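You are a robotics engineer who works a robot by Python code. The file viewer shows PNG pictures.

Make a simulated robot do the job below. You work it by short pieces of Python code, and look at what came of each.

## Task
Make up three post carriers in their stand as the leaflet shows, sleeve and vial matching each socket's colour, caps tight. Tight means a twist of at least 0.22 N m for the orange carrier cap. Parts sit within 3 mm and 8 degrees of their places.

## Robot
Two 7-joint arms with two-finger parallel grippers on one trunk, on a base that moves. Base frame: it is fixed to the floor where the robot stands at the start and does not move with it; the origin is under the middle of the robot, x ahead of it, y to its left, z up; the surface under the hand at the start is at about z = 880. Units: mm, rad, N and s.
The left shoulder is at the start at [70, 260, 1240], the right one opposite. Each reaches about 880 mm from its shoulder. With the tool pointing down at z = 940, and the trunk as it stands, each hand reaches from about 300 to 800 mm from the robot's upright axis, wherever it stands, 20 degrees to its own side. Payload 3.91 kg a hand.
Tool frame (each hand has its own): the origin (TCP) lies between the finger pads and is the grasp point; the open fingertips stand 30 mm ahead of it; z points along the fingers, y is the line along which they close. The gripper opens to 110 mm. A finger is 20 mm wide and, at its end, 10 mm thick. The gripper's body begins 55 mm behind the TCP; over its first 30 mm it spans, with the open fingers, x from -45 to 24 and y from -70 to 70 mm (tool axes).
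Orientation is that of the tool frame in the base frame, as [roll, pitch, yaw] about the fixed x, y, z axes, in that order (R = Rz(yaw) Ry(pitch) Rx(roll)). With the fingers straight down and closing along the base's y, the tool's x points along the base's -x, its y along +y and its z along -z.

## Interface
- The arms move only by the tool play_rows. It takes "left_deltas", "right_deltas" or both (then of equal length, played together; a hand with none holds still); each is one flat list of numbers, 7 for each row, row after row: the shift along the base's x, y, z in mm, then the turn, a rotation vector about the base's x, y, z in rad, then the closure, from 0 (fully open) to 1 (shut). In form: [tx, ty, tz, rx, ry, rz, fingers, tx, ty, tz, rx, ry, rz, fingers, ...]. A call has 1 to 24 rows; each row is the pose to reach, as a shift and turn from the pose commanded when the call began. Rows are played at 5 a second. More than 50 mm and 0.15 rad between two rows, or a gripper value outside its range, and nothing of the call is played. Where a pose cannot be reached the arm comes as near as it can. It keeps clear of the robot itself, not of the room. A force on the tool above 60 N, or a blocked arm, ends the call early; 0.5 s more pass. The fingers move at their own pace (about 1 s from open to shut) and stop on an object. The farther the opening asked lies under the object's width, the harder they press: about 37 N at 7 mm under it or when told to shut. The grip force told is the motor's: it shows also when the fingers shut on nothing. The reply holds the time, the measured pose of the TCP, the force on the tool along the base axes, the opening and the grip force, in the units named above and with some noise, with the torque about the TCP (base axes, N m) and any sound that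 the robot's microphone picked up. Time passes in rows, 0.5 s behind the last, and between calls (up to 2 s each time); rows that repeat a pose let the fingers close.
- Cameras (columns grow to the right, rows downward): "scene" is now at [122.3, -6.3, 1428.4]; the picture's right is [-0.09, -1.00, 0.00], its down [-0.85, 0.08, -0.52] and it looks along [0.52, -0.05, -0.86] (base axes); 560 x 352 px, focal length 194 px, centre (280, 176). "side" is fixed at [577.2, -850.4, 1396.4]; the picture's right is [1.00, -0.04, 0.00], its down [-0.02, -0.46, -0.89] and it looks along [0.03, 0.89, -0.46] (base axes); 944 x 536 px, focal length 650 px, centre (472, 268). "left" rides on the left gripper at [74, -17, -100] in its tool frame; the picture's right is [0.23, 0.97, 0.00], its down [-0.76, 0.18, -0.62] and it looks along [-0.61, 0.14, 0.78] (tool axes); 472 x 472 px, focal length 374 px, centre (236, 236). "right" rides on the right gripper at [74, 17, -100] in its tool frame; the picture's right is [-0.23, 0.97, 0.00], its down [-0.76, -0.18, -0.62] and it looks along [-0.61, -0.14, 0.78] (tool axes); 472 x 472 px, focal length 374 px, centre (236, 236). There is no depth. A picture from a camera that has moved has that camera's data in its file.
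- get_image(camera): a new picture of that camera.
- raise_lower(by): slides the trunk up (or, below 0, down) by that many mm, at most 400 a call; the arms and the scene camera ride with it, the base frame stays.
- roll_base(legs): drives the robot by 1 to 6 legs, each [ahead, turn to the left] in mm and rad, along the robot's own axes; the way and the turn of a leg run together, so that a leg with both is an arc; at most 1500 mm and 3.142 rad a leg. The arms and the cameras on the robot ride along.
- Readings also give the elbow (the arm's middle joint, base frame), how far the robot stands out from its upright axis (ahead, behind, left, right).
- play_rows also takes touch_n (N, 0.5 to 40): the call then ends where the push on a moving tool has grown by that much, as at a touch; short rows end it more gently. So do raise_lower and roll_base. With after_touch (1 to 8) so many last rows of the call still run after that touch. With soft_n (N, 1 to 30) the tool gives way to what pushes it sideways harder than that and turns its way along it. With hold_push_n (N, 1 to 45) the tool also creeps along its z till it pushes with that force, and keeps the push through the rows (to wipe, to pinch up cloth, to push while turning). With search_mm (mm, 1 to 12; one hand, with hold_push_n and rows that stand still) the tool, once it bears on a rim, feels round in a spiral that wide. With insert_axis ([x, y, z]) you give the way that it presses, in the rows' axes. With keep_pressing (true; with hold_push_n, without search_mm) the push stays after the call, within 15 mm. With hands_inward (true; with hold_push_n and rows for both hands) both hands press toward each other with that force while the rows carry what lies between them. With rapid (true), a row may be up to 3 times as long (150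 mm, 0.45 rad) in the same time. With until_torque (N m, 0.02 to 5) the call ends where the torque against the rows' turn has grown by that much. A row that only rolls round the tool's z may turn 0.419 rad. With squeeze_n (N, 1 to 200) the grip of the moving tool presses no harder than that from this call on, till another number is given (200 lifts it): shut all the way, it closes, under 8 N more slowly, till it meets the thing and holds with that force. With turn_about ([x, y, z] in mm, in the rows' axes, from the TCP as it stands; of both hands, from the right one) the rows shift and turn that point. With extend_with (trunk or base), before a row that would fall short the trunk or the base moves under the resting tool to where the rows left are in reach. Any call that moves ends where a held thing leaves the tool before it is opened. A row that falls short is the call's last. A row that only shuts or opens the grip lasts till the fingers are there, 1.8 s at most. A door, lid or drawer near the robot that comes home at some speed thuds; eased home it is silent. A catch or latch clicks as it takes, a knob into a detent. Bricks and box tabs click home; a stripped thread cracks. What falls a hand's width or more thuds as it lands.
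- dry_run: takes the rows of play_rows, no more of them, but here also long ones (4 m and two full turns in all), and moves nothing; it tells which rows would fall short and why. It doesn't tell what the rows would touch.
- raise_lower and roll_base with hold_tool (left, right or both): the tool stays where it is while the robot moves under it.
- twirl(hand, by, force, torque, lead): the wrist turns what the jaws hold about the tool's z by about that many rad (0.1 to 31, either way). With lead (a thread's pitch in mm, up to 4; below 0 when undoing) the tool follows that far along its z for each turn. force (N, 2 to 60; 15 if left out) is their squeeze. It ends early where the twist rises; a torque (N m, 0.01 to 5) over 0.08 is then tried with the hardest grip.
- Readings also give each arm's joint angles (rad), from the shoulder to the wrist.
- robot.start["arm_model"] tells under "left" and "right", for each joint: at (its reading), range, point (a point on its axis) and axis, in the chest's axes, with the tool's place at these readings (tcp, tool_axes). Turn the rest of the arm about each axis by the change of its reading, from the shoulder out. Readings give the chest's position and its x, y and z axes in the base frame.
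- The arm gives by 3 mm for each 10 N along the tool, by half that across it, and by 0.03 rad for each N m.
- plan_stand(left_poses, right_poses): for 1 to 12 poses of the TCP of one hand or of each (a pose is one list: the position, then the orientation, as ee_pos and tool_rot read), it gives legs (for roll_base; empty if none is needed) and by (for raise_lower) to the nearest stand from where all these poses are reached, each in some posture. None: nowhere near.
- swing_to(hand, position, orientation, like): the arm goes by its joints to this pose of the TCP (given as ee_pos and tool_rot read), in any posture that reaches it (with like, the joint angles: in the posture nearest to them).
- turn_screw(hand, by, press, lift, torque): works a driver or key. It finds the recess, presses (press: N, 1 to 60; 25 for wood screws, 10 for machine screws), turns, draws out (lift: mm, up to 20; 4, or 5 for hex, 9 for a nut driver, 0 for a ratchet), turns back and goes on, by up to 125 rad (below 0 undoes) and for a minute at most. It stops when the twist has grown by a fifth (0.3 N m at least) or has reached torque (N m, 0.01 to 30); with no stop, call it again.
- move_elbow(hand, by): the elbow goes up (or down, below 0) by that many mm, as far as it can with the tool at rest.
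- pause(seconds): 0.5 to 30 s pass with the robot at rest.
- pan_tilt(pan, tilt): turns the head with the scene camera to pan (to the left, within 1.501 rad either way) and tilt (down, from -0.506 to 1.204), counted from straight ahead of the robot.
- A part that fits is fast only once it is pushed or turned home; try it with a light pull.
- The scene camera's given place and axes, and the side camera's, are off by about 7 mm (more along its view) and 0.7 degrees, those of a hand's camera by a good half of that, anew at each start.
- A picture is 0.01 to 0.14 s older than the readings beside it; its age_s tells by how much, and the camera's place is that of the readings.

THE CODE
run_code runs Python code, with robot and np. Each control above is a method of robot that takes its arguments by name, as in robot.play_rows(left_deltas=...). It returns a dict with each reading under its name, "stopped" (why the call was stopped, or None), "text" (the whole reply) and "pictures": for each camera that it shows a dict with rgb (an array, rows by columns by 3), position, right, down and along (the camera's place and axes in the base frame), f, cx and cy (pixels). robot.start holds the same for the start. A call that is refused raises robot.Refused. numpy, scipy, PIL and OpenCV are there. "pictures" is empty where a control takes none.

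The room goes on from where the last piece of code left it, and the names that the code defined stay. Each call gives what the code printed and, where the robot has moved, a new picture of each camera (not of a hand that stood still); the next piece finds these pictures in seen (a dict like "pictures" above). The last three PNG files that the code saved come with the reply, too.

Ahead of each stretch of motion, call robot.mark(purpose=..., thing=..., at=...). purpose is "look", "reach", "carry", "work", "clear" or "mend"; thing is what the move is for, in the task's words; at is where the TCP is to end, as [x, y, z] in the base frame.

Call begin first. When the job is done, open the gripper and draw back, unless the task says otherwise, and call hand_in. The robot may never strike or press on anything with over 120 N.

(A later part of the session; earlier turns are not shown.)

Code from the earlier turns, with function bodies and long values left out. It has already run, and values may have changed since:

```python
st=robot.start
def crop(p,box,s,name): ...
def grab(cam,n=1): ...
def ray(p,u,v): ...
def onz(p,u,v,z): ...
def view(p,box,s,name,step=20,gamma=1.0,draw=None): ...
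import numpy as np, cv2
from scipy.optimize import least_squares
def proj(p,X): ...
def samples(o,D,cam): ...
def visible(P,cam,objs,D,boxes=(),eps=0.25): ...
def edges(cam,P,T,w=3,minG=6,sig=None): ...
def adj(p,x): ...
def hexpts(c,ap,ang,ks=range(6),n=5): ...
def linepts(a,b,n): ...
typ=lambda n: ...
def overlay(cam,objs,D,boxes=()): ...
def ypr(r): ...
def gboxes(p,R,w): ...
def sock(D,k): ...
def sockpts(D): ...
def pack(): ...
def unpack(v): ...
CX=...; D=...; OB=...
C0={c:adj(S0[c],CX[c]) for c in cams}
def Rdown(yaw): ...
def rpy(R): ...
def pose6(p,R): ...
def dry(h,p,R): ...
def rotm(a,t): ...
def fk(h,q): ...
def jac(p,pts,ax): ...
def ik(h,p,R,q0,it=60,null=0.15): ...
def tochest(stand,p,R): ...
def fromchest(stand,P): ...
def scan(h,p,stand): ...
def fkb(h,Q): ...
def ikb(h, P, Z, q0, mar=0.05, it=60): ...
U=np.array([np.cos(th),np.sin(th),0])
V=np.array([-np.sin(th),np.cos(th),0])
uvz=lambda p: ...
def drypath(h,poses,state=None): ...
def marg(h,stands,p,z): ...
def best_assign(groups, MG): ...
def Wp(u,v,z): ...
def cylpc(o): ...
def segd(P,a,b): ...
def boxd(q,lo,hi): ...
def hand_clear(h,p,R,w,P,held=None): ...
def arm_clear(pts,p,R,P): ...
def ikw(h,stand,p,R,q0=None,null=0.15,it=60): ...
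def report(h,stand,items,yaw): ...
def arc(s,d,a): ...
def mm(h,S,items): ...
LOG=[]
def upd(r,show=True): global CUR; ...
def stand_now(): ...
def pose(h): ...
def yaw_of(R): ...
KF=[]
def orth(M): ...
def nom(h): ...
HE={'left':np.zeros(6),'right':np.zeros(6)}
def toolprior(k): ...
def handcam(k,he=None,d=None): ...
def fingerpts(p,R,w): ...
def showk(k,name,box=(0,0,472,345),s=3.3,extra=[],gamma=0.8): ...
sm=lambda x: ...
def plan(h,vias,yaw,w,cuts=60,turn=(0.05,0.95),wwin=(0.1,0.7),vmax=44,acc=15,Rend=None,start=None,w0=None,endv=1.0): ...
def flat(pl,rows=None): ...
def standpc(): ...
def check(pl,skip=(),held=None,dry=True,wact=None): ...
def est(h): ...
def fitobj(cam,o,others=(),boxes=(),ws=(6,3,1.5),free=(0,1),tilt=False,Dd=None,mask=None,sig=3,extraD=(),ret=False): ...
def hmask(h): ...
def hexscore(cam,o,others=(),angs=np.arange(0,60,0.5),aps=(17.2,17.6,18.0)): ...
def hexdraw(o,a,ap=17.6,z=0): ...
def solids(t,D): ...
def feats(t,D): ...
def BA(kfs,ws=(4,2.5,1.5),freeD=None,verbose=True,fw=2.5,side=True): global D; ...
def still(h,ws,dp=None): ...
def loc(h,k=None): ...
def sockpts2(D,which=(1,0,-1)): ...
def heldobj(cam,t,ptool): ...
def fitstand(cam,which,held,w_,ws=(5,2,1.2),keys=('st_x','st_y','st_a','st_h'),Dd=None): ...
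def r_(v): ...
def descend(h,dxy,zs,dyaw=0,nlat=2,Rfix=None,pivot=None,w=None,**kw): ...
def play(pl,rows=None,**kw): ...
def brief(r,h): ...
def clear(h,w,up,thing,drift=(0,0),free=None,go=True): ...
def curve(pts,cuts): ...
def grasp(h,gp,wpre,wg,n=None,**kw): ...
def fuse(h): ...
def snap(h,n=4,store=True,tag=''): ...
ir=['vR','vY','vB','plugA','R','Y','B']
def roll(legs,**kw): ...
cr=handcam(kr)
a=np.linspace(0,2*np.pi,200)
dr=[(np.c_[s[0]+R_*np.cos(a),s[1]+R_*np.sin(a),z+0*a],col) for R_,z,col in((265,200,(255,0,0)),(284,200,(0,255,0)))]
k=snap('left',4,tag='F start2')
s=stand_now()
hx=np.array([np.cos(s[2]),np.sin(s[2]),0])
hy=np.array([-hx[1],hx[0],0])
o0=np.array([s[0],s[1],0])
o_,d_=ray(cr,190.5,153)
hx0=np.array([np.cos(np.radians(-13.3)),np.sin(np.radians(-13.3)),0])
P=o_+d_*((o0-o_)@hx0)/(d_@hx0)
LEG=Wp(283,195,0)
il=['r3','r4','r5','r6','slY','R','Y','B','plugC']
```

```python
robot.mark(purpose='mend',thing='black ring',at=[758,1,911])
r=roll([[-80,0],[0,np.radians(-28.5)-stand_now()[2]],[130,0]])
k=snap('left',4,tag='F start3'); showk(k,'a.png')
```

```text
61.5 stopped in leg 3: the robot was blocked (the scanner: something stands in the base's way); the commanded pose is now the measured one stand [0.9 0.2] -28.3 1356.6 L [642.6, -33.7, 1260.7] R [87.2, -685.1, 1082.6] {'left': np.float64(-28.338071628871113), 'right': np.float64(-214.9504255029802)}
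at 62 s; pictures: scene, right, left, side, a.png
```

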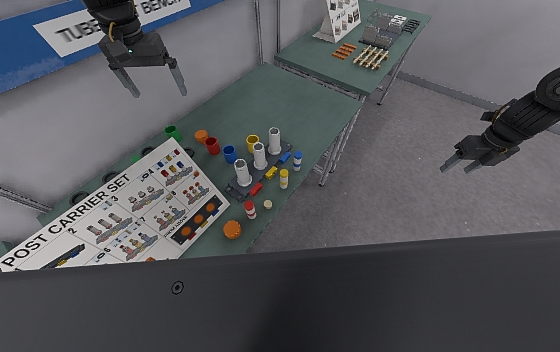

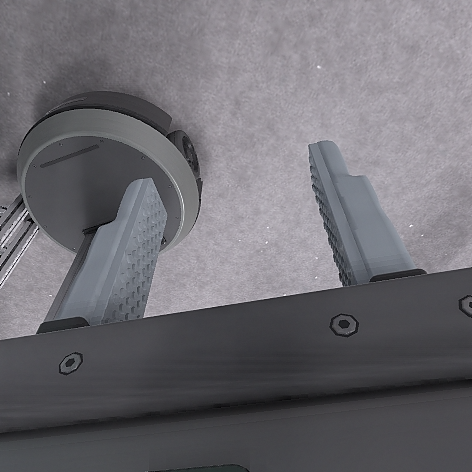

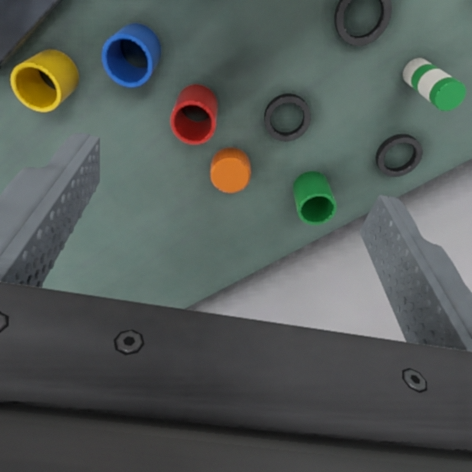

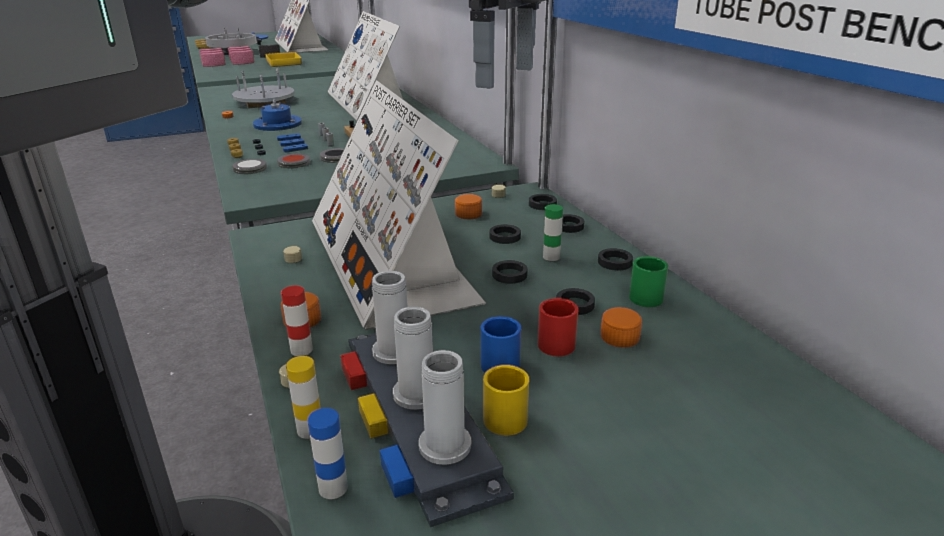

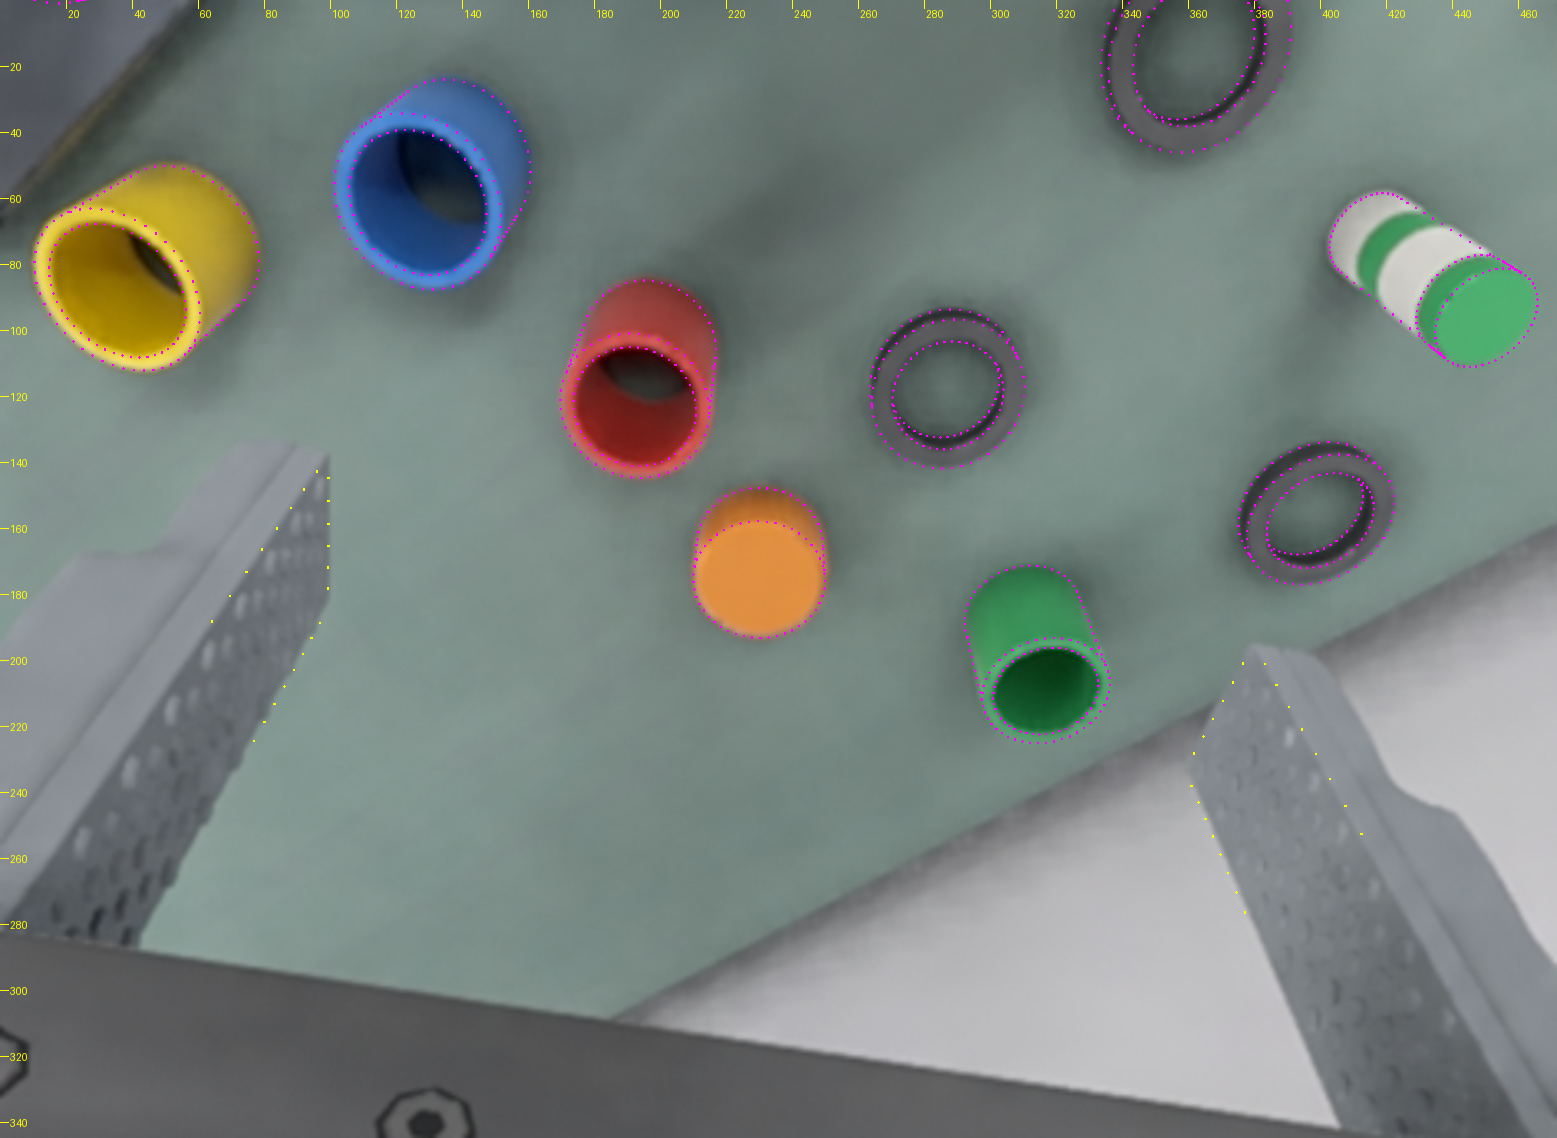

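```python
print(r['text'][-420:])
kr2=snap('right',6,store=False); cr2=handcam(kr2)
def legdraw(u,v,hw=20): return [(np.array([Wp(u+du,v+dv,z) for z in range(0,800,8)]),(255,0,255)) for du in(-hw,hw) for dv in(-hw,hw)]
view(cr2,(0,160,110,320),9,'a.png',gamma=0.7,draw=legdraw(283,195),step=10)
view(cr,(0,150,110,270),9,'b.png',gamma=0.7,draw=legdraw(283,195),step=10)
scN=robot.start['pictures']['scene']
for nm,(x_,y_,hd) in(('A',(44.3,-1.5,-13.3)),('A2',(44.3,-1.4,-13.9)),('B',(0.9,0.2,-28.3))):
    stn=(x_,y_,np.radians(hd),0); print(nm,'leg corner in robot frame',tochest(stn,Wp(263,175,0),np.eye(3))[0],'left shoulder',uvz(fromchest(stn,[70,260,0])))
view(handcam(KF[3]),(0,0,200,340),4,'c.png',gamma=0.6)
```

```text
l left (down, up): [-866.0, 74.0]
robot x, y, heading: [3.4, -0.3, -0.488]
stands out: [635.0, 284.0, 488.0, 694.0]
chest position: [0.9, 0.2, 1356.6]
chest axes: [[0.8803, -0.4744, -0.0001], [0.4744, 0.8803, 0.0001], [0.0, -0.0002, 1.0]]
head pan, tilt: [-0.087, 1.026]
stops so far: 3
stopped in leg 3: the robot was blocked (the scanner: something stands in the base's way); the commanded pose is now the measured one
A leg corner in robot frame [ 75.3 284.    0. ] left shoulder [245. 158.   0.]
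A2 leg corner in robot frame [ 72.34 284.68   0.  ] left shoulder [247. 156.   0.]
B leg corner in robot frame [ 38.24 312.89   0.  ] left shoulder [244. 116.   0.]
at 62 s; pictures: a.png, b.png, c.png
```

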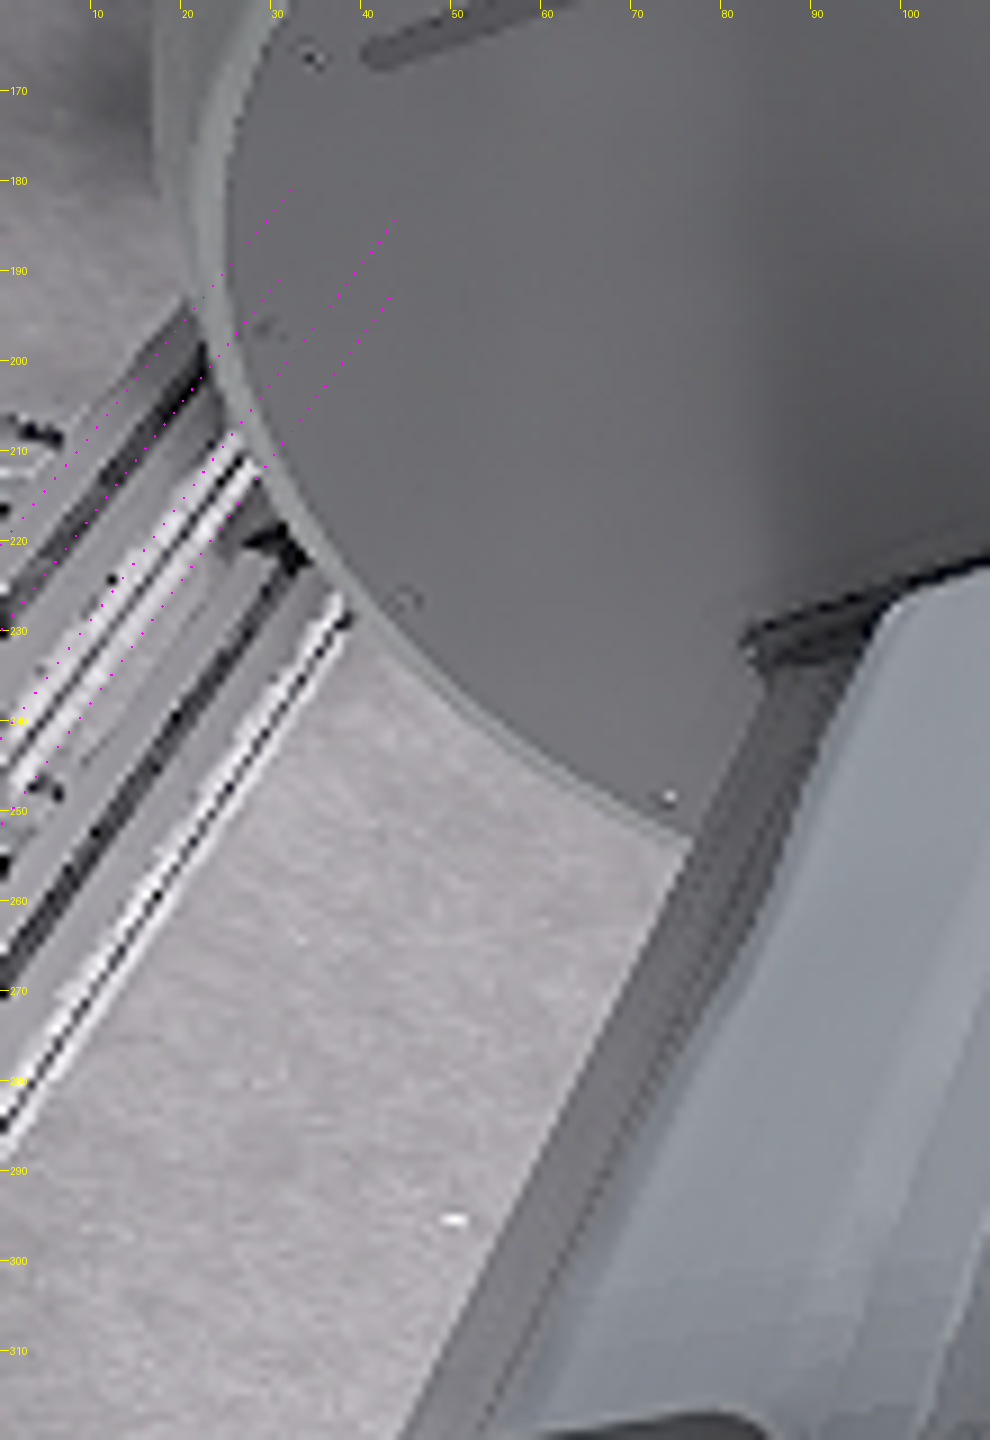

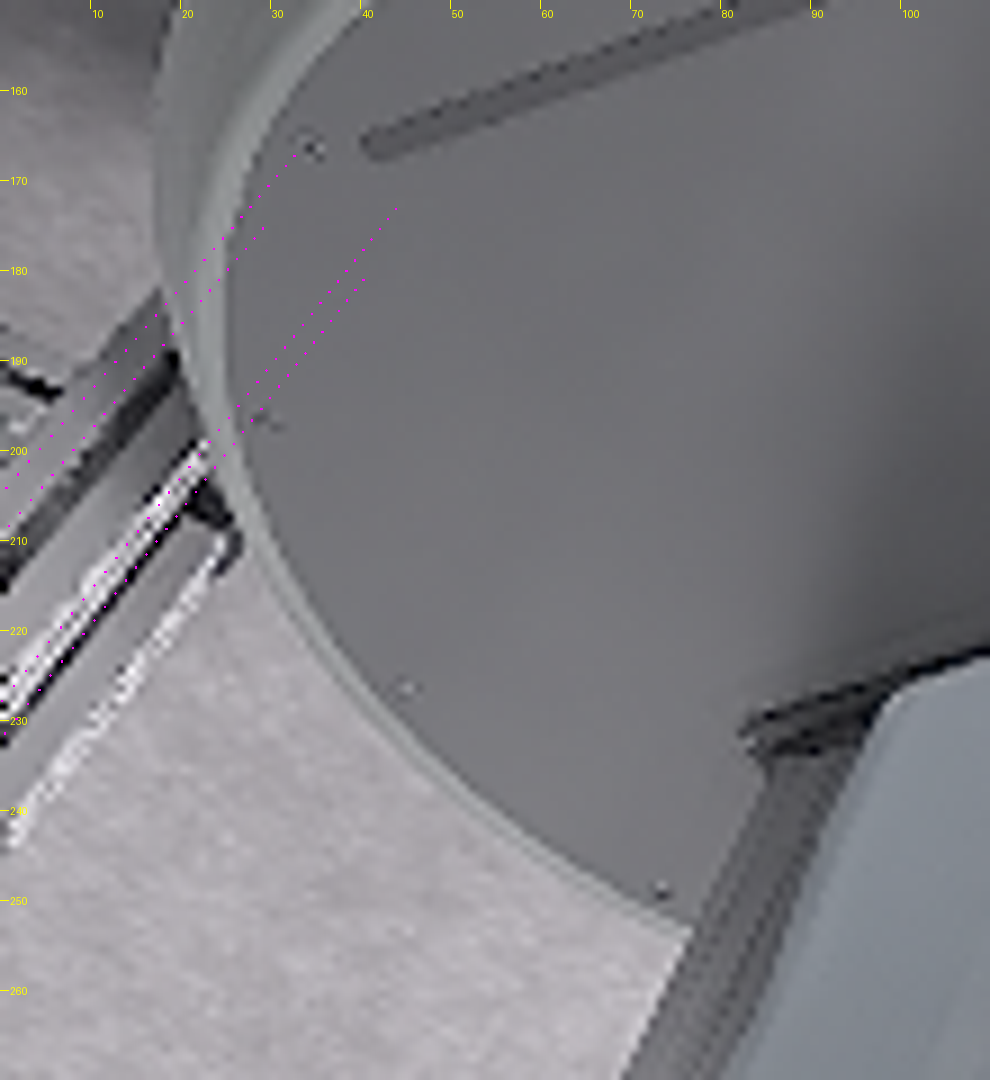

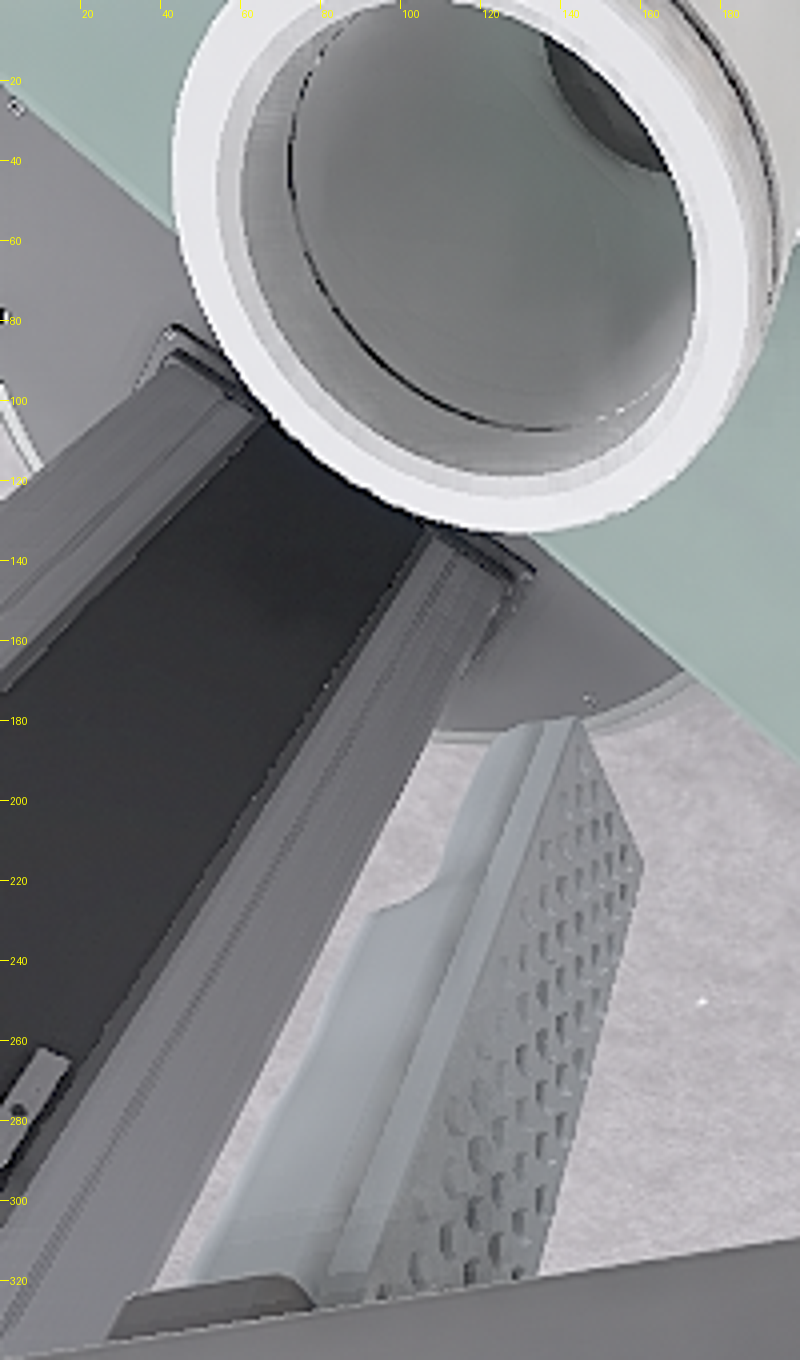

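```python
COR=Wp(261,173,0)[:2]
ST=np.array([(a,b,np.radians(c),H) for a in range(-160,221,10) for b in range(-320,61,10) for c in np.arange(-45,46,2.5) for H in(1280,1320,1357,1400)],float)
ST=ST[(ST[:,:2]@U[:2]<110)&(np.linalg.norm(ST[:,:2]-COR,axis=1)>348)]
shL=(ST[:,0]+70*np.cos(ST[:,2])-260*np.sin(ST[:,2]))*U[0]+(ST[:,1]+70*np.sin(ST[:,2])+260*np.cos(ST[:,2]))*U[1]
il=['r1','r2','r3','r4','r5','r6','slR','slY','slB','R','Y','B']
ML=dict(zip(il+['plugC','capC','capB','vR','vY','vB','plugA','plugB','capA'],mm('left',ST,il+['plugC','capC','capB','vR','vY','vB','plugA','plugB','capA'])))
irr=['vR','vY','vB','plugA','plugB','capA','capB','R','Y','B']; MR=dict(zip(irr,mm('right',ST,irr)))
def top(score,mask,n=2,show=()):
    sc=np.where(mask,score,-999)
    for j in np.argsort(-sc)[:n]: print('   ',ST[j,:2],round(np.degrees(ST[j,2]),1),ST[j,3],'score',round(sc[j]),'shL u',round(shL[j]),'leg',round(np.linalg.norm(ST[j,:2]-COR)),{h[0]+':'+x:round((ML if h=='left' else MR)[x][j]) for h,x in show})
base=np.min([ML[x] for x in il],0)
for lim in(243,270,400):
  for H in(1280,1357):
    print('F, shoulder u <',lim,H); top(base,(shL<lim)&(ST[:,3]==H),1,[('left',x) for x in('r4','r5','R','B','plugC','capB')]+[('right',x) for x in('vR','R','Y','B')])
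print('F with vials'); top(np.min([base]+[MR[x] for x in('vR','vY','vB','R','Y','B')],0),ST[:,3]>0,3)
print('N2 right: vials, plugA, plugB, capA'); top(np.min([MR[x] for x in('vR','vY','vB','plugA','plugB','capA','R','Y','B')],0),ST[:,3]>0,4)
print('N2, plugB by left'); top(np.min([MR[x] for x in('vR','vY','vB','plugA','capA','R','Y','B')]+[ML['plugB'],ML['R']],0),ST[:,3]>0,4)
print('N2, plugB and plugC by left'); top(np.min([MR[x] for x in('vR','vY','vB','plugA','capA','R','Y','B')]+[ML['plugB'],ML['R'],ML['plugC']],0),ST[:,3]>0,2)
print('F2'); top(np.min([ML['plugC'],ML['capC'],ML['R'],MR['Y'],np.maximum(np.minimum(MR['capB'],MR['B']),np.minimum(ML['capB'],ML['B']))],0),ST[:,3]>0,4,[('left','capB'),('right','capB'),('right','capA')])
print('F2 all caps'); top(np.min([ML['plugC'],ML['capC'],ML['R'],MR['Y'],MR['capA'],np.maximum(np.minimum(MR['capB'],MR['B']),np.minimum(ML['capB'],ML['B']))],0),ST[:,3]>0,2)
```

```text
F, shoulder u < 243 1280
    [  10. -100.] -45.0 1280.0 score 22 shL u 240 leg 394 {'l:r4': 43, 'l:r5': 22, 'l:R': 22, 'l:B': 150, 'l:plugC': 125, 'l:capB': 59, 'r:vR': -200, 'r:R': -200, 'r:Y': -200, 'r:B': -200}
F, shoulder u < 243 1357
    [ 10. -90.] -42.5 1357.0 score 11 shL u 241 leg 385 {'l:r4': 12, 'l:r5': 11, 'l:R': 41, 'l:B': 129, 'l:plugC': 65, 'l:capB': 34, 'r:vR': -200, 'r:R': -200, 'r:Y': -200, 'r:B': -101}
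F, shoulder u < 270 1280
    [  60. -100.] -30.0 1280.0 score 35 shL u 266 leg 375 {'l:r4': 36, 'l:r5': 35, 'l:R': 49, 'l:B': 119, 'l:plugC': 8, 'l:capB': 52, 'r:vR': -40, 'r:R': -34, 'r:Y': 14, 'r:B': 34}
F, shoulder u < 270 1357
    [ 50. -90.] -35.0 1357.0 score 31 shL u 269 leg 369 {'l:r4': 39, 'l:r5': 31, 'l:R': 43, 'l:B': 115, 'l:plugC': 78, 'l:capB': 43, 'r:vR': -58, 'r:R': -65, 'r:Y': -22, 'r:B': -11}
F, shoulder u < 400 1280
    [120. -90.] -22.5 1280.0 score 59 shL u 310 leg 350 {'l:r4': 72, 'l:r5': 64, 'l:R': 59, 'l:B': 71, 'l:plugC': 15, 'l:capB': 75, 'r:vR': -34, 'r:R': 48, 'r:Y': 116, 'r:B': 142}
F, shoulder u < 400 1357
    [130. -90.] -22.5 1357.0 score 52 shL u 319 leg 349 {'l:r4': 87, 'l:r5': 60, 'l:R': 52, 'l:B': 59, 'l:plugC': 131, 'l:capB': 57, 'r:vR': -43, 'r:R': 48, 'r:Y': 118, 'r:B': 141}
F with vials
    [ 70. -80.] -22.5 1280.0 score 12 shL u 266 leg 353 {}
    [ 70. -80.] -22.5 1320.0 score 11 shL u 266 leg 353 {}
    [ 80. -80.] -20.0 1320.0 score 10 shL u 269 leg 350 {}
N2 right: vials, plugA, plugB, capA
    [-160.  -60.] 32.5 1400.0 score 90 shL u -154 leg 465 {}
    [-150.  -50.] 30.0 1400.0 score 89 shL u -130 leg 451 {}
    [-140.  -20.] 25.0 1400.0 score 89 shL u -86 leg 423 {}
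    [-160.  -40.] 30.0 1400.0 score 89 shL u -135 leg 451 {}
N2, plugB by left
    [   0. -120.] 2.5 1400.0 score 52 shL u 106 leg 417 {}
    [ -20. -110.] 0.0 1400.0 score 50 shL u 100 leg 417 {}
    [ -10. -180.] 10.0 1357.0 score 50 shL u 44 leg 475 {}
    [ -20. -130.] 2.5 1400.0 score 50 shL u 84 leg 435 {}
N2, plugB and plugC by left
    [-40. -20.] -17.5 1400.0 score -4 shL u 172 leg 353 {}
    [-30. -30.] -15.0 1400.0 score -4 shL u 171 leg 355 {}
F2
    [ 120. -100.] -20.0 1320.0 score 55 shL u 300 leg 360 {'l:capB': 55, 'r:capB': -200, 'r:capA': -95}
    [100. -90.] -25.0 1320.0 score 53 shL u 297 leg 355 {'l:capB': 56, 'r:capB': -200, 'r:capA': -98}
    [130. -90.] -25.0 1400.0 score 53 shL u 325 leg 349 {'l:capB': 53, 'r:capB': -200, 'r:capA': -96}
    [110. -90.] -22.5 1320.0 score 53 shL u 300 leg 352 {'l:capB': 53, 'r:capB': -200, 'r:capA': -92}
F2 all caps
    [120. -90.] 12.5 1357.0 score 7 shL u 187 leg 350 {}
    [ 130. -100.] 12.5 1357.0 score 5 shL u 193 leg 359 {}
at 62 s; pictures: none, as the robot has not moved
```

```python
s=stand_now(); legs=[[-130,np.radians(41)],[0,np.radians(-40.2)],[245,0]]
q=np.array(s); 
for d_,a_ in legs:
    print(min(np.linalg.norm(arc(q,d_*f,a_*f)[:2]-COR) for f in np.linspace(0.1,1,20)).round(),end=' '); q=arc(q,d_,a_); print(q[:2],np.degrees(q[2]))
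print(dict(zip(il,mm('left',q[None],il).ravel().round().tolist())))
robot.mark(purpose='mend',thing='black ring',at=[758,1,911])
r=roll(legs)
k=snap('left',4,tag='F start4'); showk(k,'a.png')
```

```text
315.0 [-125.16   17.51] 12.679453214609874
388.0 [-125.16   17.51] -27.52054678539013
352.0 [ 92.12 -95.69] -27.52054678539013
{'r1': 171.0, 'r2': 195.0, 'r3': 71.0, 'r4': 61.0, 'r5': 41.0, 'r6': 121.0, 'slR': 139.0, 'slY': 114.0, 'slB': 181.0, 'R': 47.0, 'Y': 139.0, 'B': 92.0}
67.8 None stand [ 92.5 -96.2] -27.7 1356.8 L [734.2, -121.9, 1261.0] R [187.3, -779.3, 1083.3] {'left': np.float64(-27.76511383374028), 'right': np.float64(-214.3201719283363)}
at 68 s; pictures: scene, right, left, side, a.png
```

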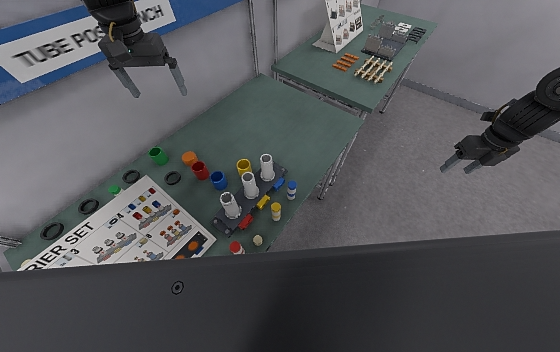

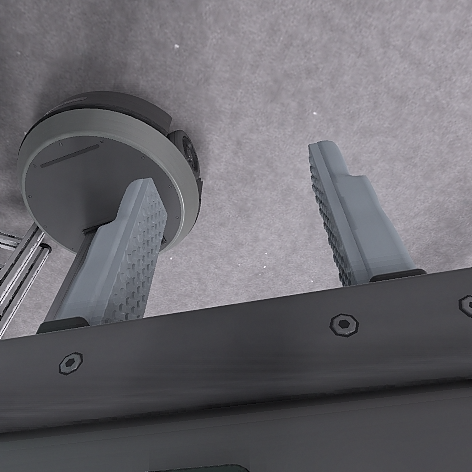

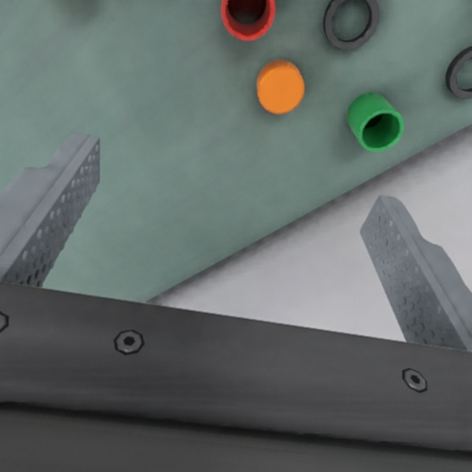

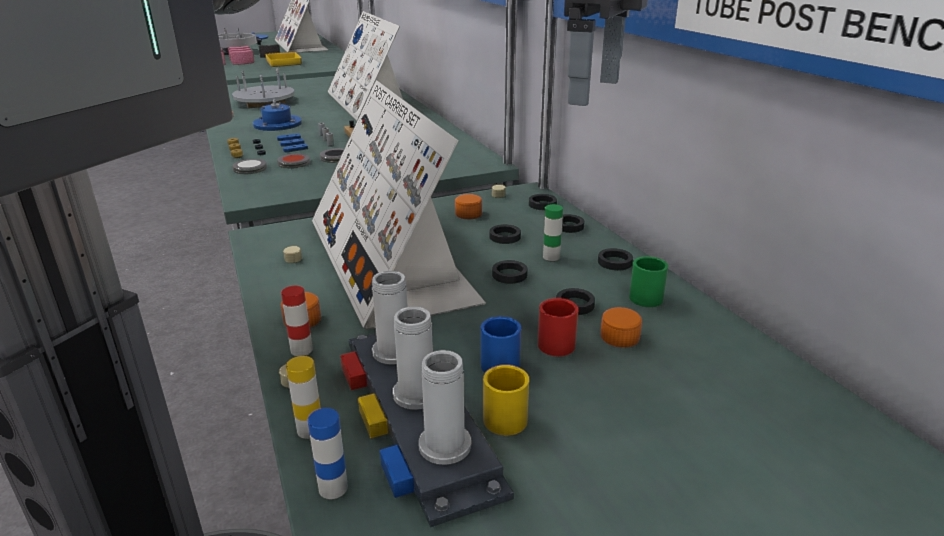

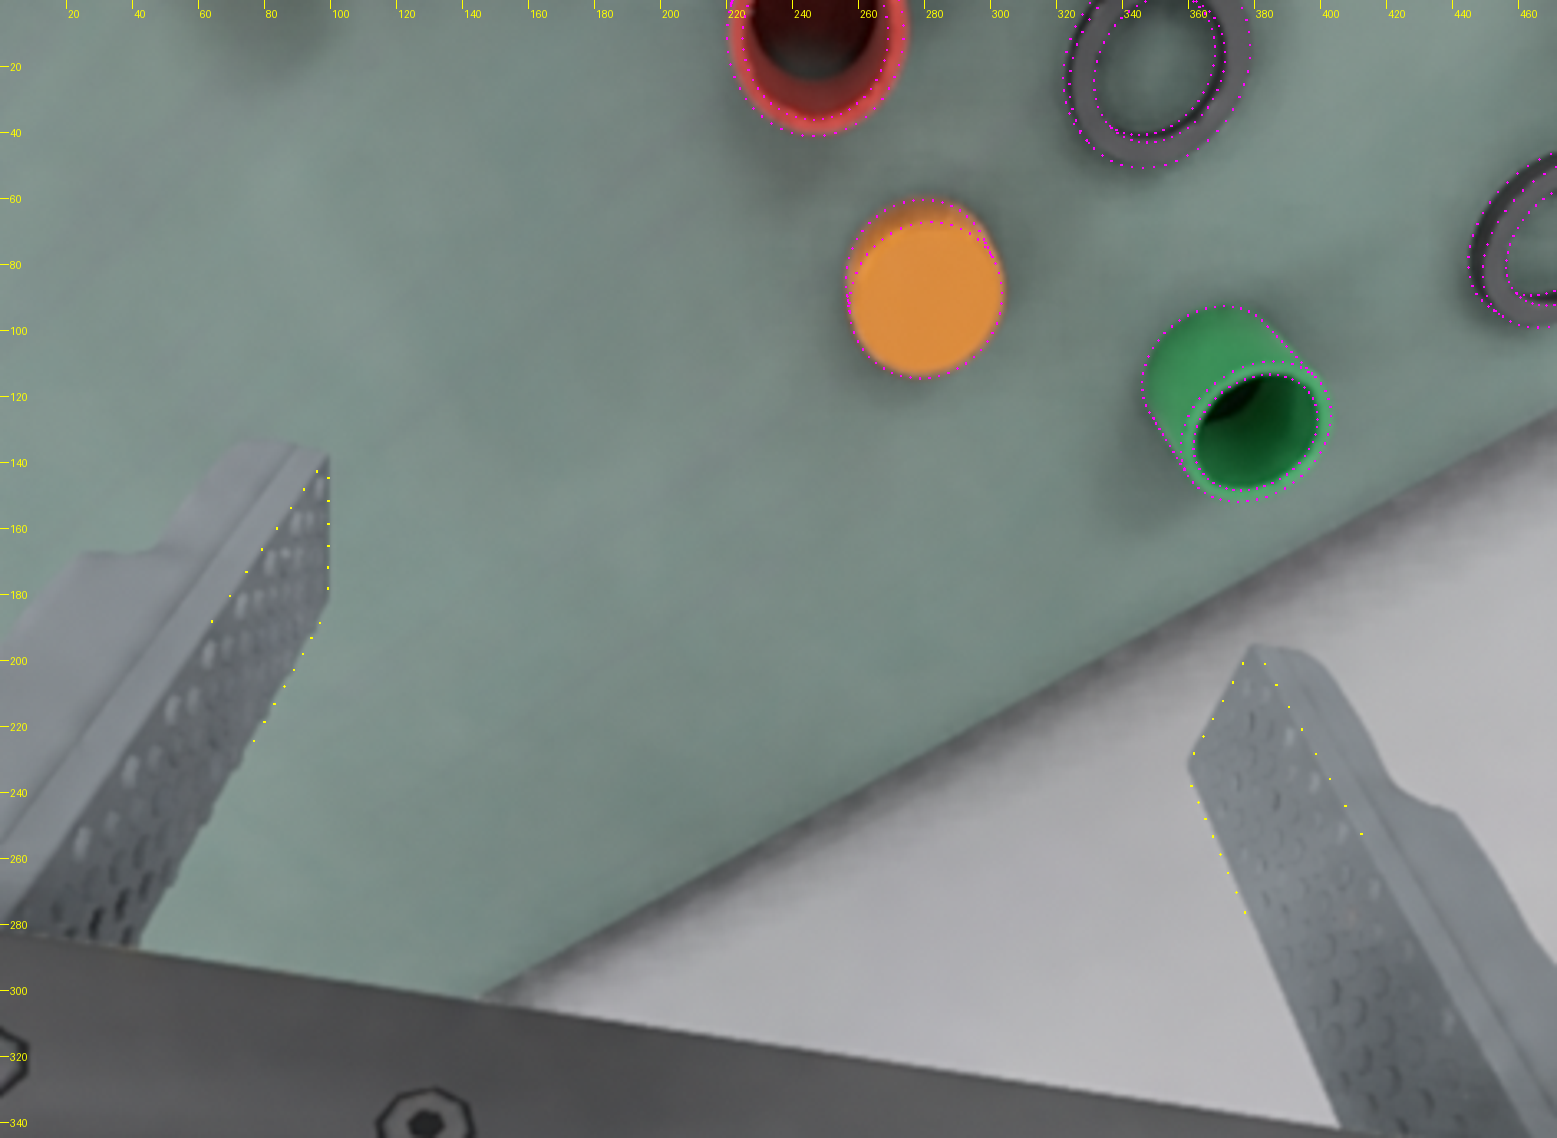

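```python
BA(KF,ws=(3,2,1.5),freeD=[x for x in D if x not in('s_a','b_ap','s_ao','s_ai','s_ch')])
sc=grab('scene',4); sd=adj(grab('side',2),CX['side'])
view(sc,(0,0,300,260),5,'a.png',gamma=0.7); view(sd,(480,0,944,260),3.2,'b.png',gamma=0.7)
```

```text
med 0.21255045886877394 side [-2.5  -2.58 -2.91] [0.06 0.37 0.2 ]
left [ 1.85 -2.92  1.21] [0.04 0.23 0.31] +- [0.2  0.18 0.33] [0.05 0.06 0.06]
right [ 2.55  2.3  -2.  ] [ 0.04 -0.36 -0.09] +- [0.15 0.12 0.32] [0.03 0.03 0.05]
left start [-0.61 -0.76 -0.27] [ 0.02  0.06 -0.05]
right start [-0.77 -0.57  0.06] [ 0.02 -0.04 -0.04]
right  [-1.05 -1.26  0.02] [-0.11 -0.06 -0.04]
right hover bodyB [0.19 0.07 0.49] [-0.04 -0.05  0.  ]
right at bodyB [ 0.09  0.98 -0.7 ] [ 0.03  0.01 -0.  ]
right hover Y [ 0.03  0.36 -0.54] [ 0.03 -0.01  0.07]
right over tY [-0.1   0.28  0.19] [-0.02 -0.06  0.02]
right hover bodyA [ 0.9   0.03 -0.07] [-0.02 -0.05 -0.02]
right hover R [1.12 0.25 0.84] [0.05 0.   0.09]
right over tR [ 0.03 -0.02  0.45] [-0.03  0.05 -0.01]
right hover bodyC [0.29 0.03 0.2 ] [ 0.04  0.05 -0.01]
right hover B [0.18 0.63 0.34] [-0.03 -0.01 -0.08]
right over tB [ 0.15  0.28 -0.36] [-0.01 -0.04 -0.01]
left F start [-0.17  0.11 -0.63] [-0.05  0.04 -0.05]
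left F start2 [0.01 0.18 0.06] [ 0.03 -0.    0.01]
left F start3 [-0.31 -0.19 -0.16] [-0.01 -0.03  0.04]
left F start4 [ 0.06 -0.36  0.13] [-0.03 -0.02  0.04]
{'ring_ri': 21.69, 'ring_ro': 29.44, 'ring_h': 11.94, 'sl_ri': 21.41, 'sl_ro': 26.01, 'sl_h': 59.84, 'cap_r': 27.09, 'cap_h': 30.63, 'plug_r': 14.79, 'plug_h': 17.1, 'v_r': 14.73, 'v_rc': 14.89, 'v_h': 93.78, 'v_ch': 14.33, 'b_rf': 28.01, 'b_z1': 13.31, 'b_z2': 19.71, 'b_ri': 15.69, 'b_ro': 21.01, 'b_h': 122.68, 'zt': 879.44, 'st_h': 20.32, 's_ap': 18.62, 'st_x': 526.79, 'st_y': -234.99, 'st_a': 0.37, 'st_d': 94.98, 's_a': 0.52, 'b_ap': 18.0, 'b_rt': 19.83, 's_ao': 20.15, 's_ai': 18.6, 's_ch': 1.4} 20.921033361617354
{'capA': (346.4, -23.1), 'capB': (806.5, -88.8), 'capC': (605.2, 368.2), 'plugA': (363.7, -172.0), 'plugB': (291.0, 177.8), 'plugC': (673.0, 467.4), 'r1': (666.0, 102.3), 'r2': (670.0, 253.2), 'r3': (797.3, 296.2), 'r4': (761.1, 409.3), 'r5': (851.7, 139.6), 'r6': (758.0, 0.9), 'slB': (632.1, -150.9), 'slG': (872.2, 15.0), 'slR': (713.5, -106.9), 'slY': (630.4, -258.5), 'vB': (444.1, -357.3), 'vG': (744.9, 162.1), 'vR': (361.6, -104.6), 'vY': (403.6, -267.4), 'tY': (526.3, -235.3), 'tR': (493.1, -146.2), 'tB': (560.2, -323.5)}
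at 68 s; pictures: a.png, b.png
```

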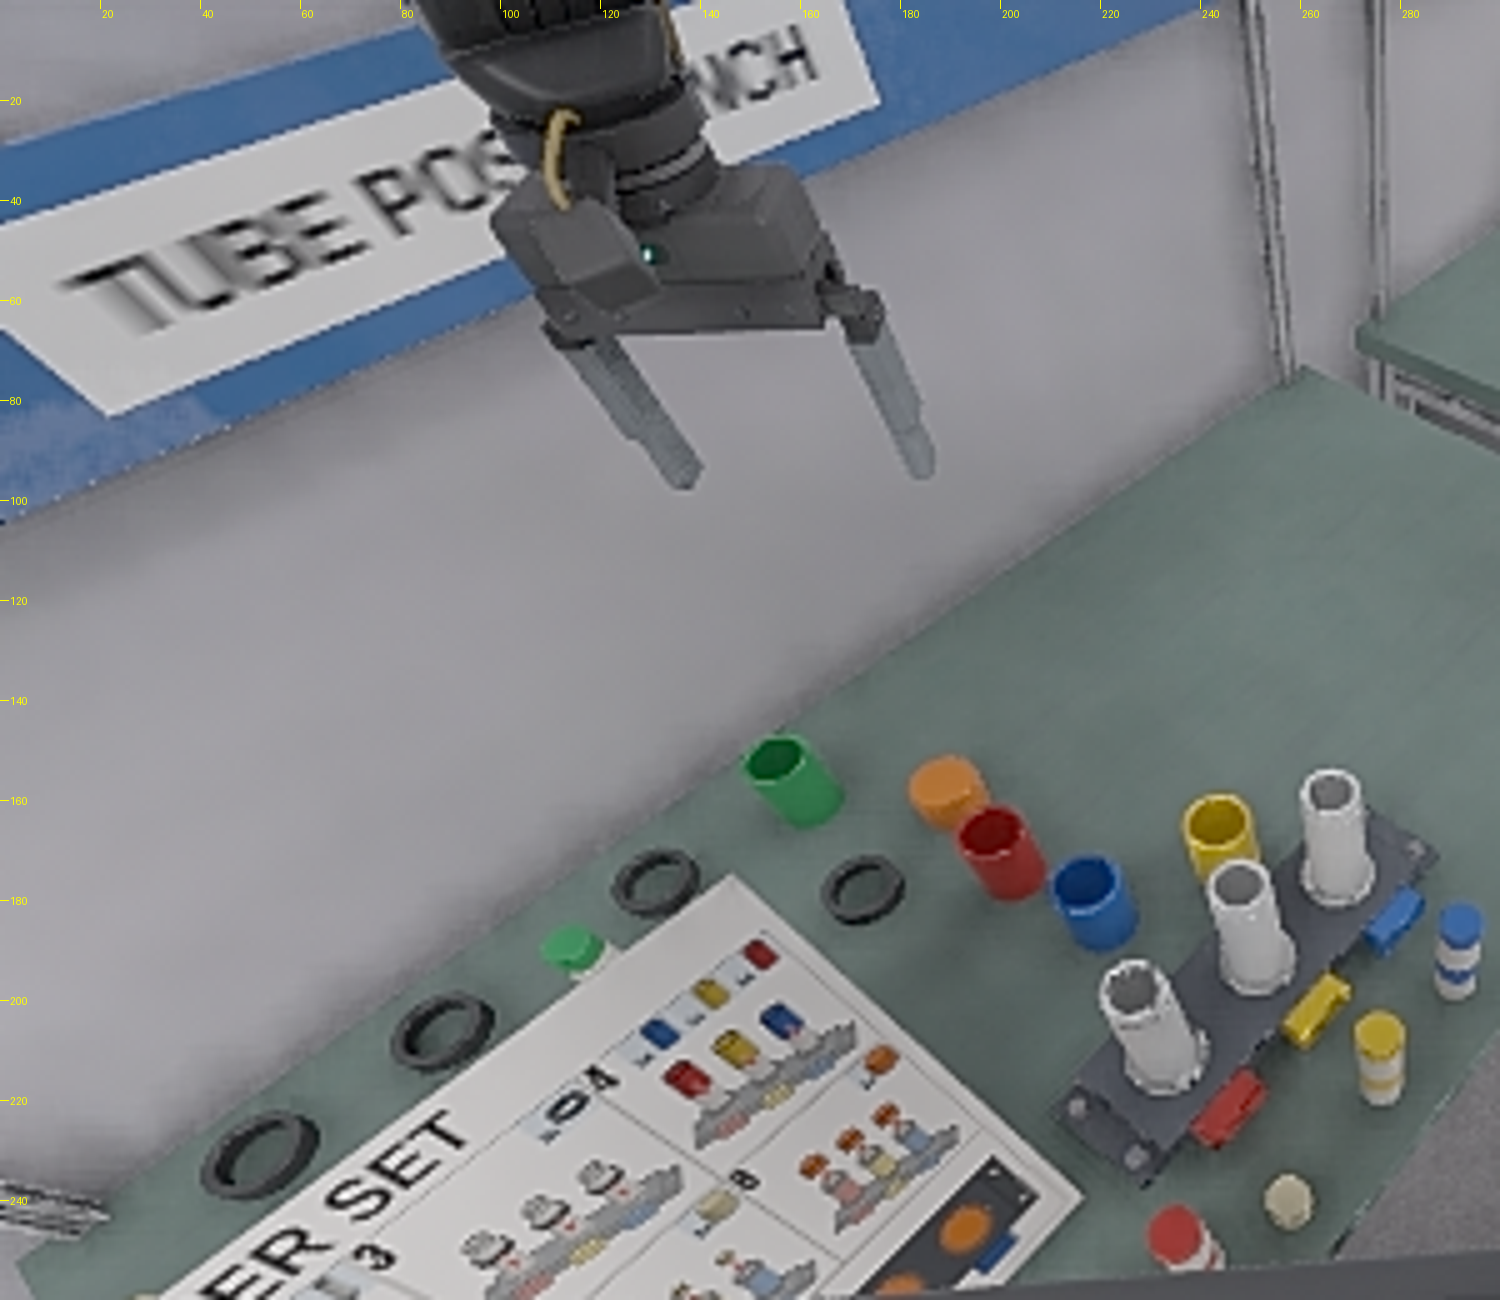

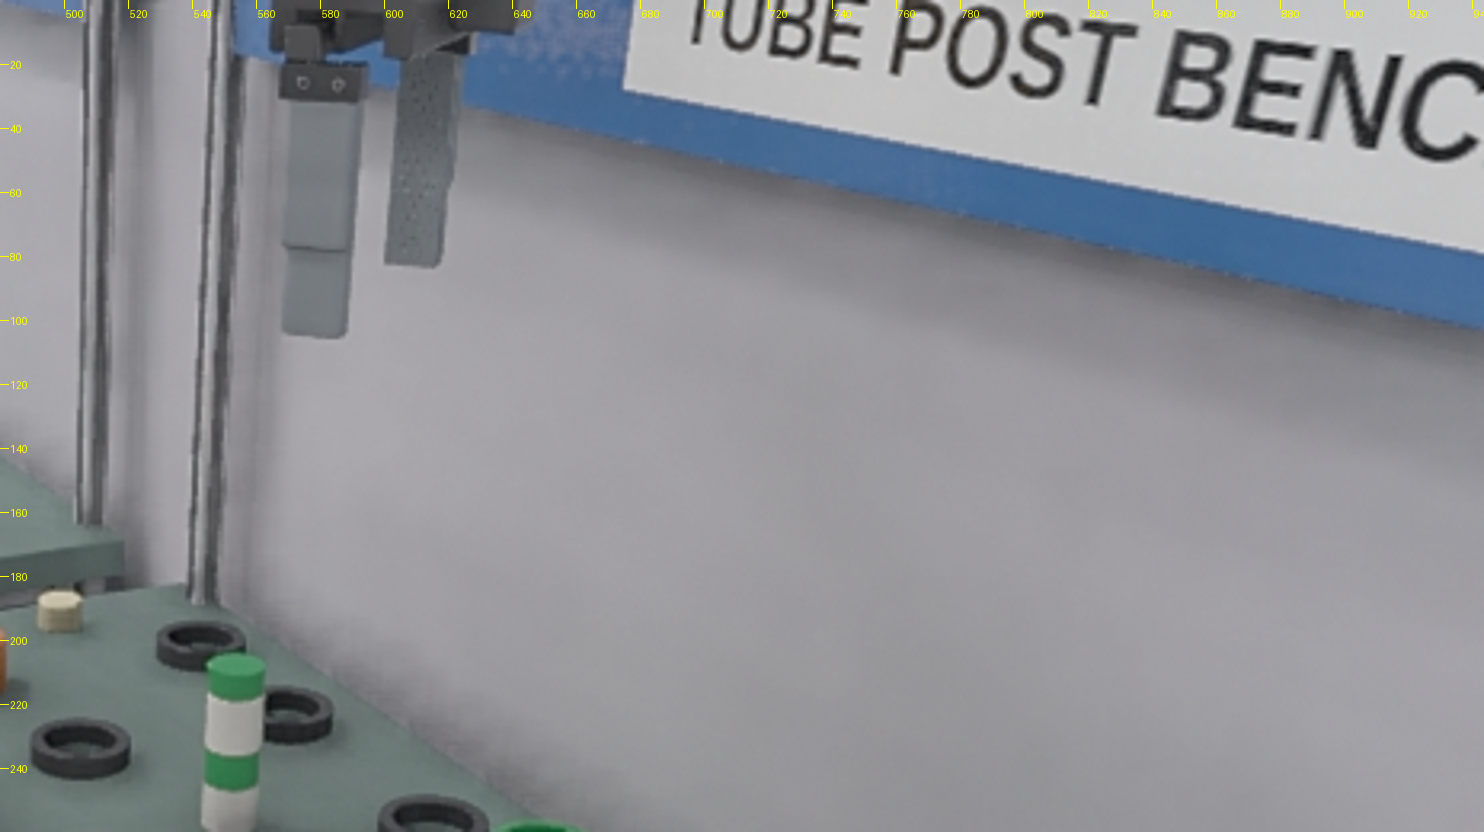

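```python
def tri(*rs):
    A=np.zeros((3,3));b=np.zeros(3)
    for o_,d_ in rs: M=np.eye(3)-np.outer(d_,d_); A+=M; b+=M@o_
    return np.linalg.solve(A,b)
# scene camera correction from known parts
pts3=[OB['tR']['p']+[0,0,122.6],OB['tY']['p']+[0,0,122.6],OB['tB']['p']+[0,0,122.6],OB['r4']['p']+[0,0,9],OB['r3']['p']+[0,0,9],OB['slG']['p']+[0,0,60],OB['vB']['p']+[0,0,94],OB['plugA']['p']+[0,0,17]]
uv=np.array([(1133,991),(1239,884),(1331,791),(259,1155),(442,1031),(775,758),(1461,922),(1288,1197)])/5
s=least_squares(lambda v:np.r_[(proj(adj(sc,v),np.array(pts3))-uv).ravel()/0.5,v[:3]/6,v[3:]/0.012],np.zeros(6)); scc=adj(sc,s.x); print(s.fun[:16].round(1))
Pb=tri(ray(sd,674.5,28),ray(scc,21.6,83.4)); print('label corner',uvz(Pb))
for cam,uv in((sd,(700,48.5)),(sd,(900,93)),(scc,(0.5,104.6))):
    o_,d_=ray(cam,*uv); print('sign lower edge',uvz(o_+d_*(Pb@U-o_@U)/(d_@U)))
print('post',uvz(onz(sd,543,189,879.5)),uvz(onz(sd,538.7,187,879.5)),uvz(onz(scc,20,243,879.5)))
```

```text
[-0.5 -0.2 -0.3  0.2 -0.1 -0.1  0.4 -0.1 -0.3 -0.1 -0.5 -0.   0.5 -0.4  0.5  0.7]
label corner [ 902. -181. 1261.]
sign lower edge [ 902. -242. 1240.]
sign lower edge [ 902. -548. 1239.]
sign lower edge [ 902. -116. 1240.]
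post [901. 190. 880.] [899. 205. 880.] [908. 196. 880.]
at 68 s; pictures: none, as the robot has not moved
```

```python
Rn=Rdown(np.radians(27.8)); cN,MN=nom('left'); camN=dict(position=np.array([328.2,502,1260.6])+Rn@(cN+HE['left'][:3]),f=374.5,cx=236,cy=236); camN['right'],camN['down'],camN['along']=(Rn@MN).T
for uv in((178,101),(178,112)): print(uv,uvz(onz(camN,*uv,0)),uvz(onz(camN,*uv,100)))
print([(i,list(r['pictures']),r['clock']) for i,r in enumerate(LOG)][:12])
def boxpts(p,R,lo,hi,n=14):
    o=[]
    for ax in range(3):
        for a in(0,1):
            for b in(0,1):
                q=np.zeros((n,3)); q[:,ax]=np.linspace(lo[ax],hi[ax],n); q[:,(ax+1)%3]=(lo,hi)[a][(ax+1)%3]; q[:,(ax+2)%3]=(lo,hi)[b][(ax+2)%3]; o.append(q)
    return np.vstack(o)@R.T+p
def sidelog(i,box,s,name,h='right'):
    r=LOG[i]; cam=adj(r['pictures']['side'],CX['side']); p=np.array(r[h+'_ee_pos']); R=ypr(r[h+'_tool_rot'])
    view(cam,box,s,name,gamma=0.55,draw=[(boxpts(p,R,(-24,-64,-118),(24,64,-55)),(255,0,0)),(boxpts(p,R,(-45,-25,-118),(-24,25,-60)),(0,255,0)),(np.array([p+R@[0,0,-z] for z in range(0,330,5)]),(255,255,0))])
ii=[i for i,r in enumerate(LOG) if 'side' in r['pictures']]; print(ii)
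if ii:
    sidelog(ii[0],(190,0,350,240),6,'a.png'); j=[i for i in ii if abs(LOG[i]['clock']-36.7)<0.2][0]; sidelog(j,(510,0,700,340),4.4,'b.png')
view(C0['side'],(130,0,300,200),7,'c.png',gamma=0.55,draw=[(boxpts(np.array(st['right_ee_pos']),ypr(st['right_tool_rot']),(-24,-64,-118),(24,64,-55)),(255,0,0)),(boxpts(np.array(st['right_ee_pos']),ypr(st['right_tool_rot']),(-45,-25,-118),(-24,25,-60)),(0,255,0))])
```

```text
(178, 101) [916. 283.   0.] [879. 286. 100.]
(178, 112) [955. 293.   0.] [915. 295. 100.]
[(0, [], 2.1), (1, [], 4.6), (2, [], 8.8), (3, [], 10.2), (4, [], 10.9), (5, [], 14.5), (6, [], 17.1), (7, [], 18.9), (8, [], 22.7), (9, [], 25.0), (10, [], 29.4), (11, [], 32.2)]
[]
at 68 s; pictures: c.png
```

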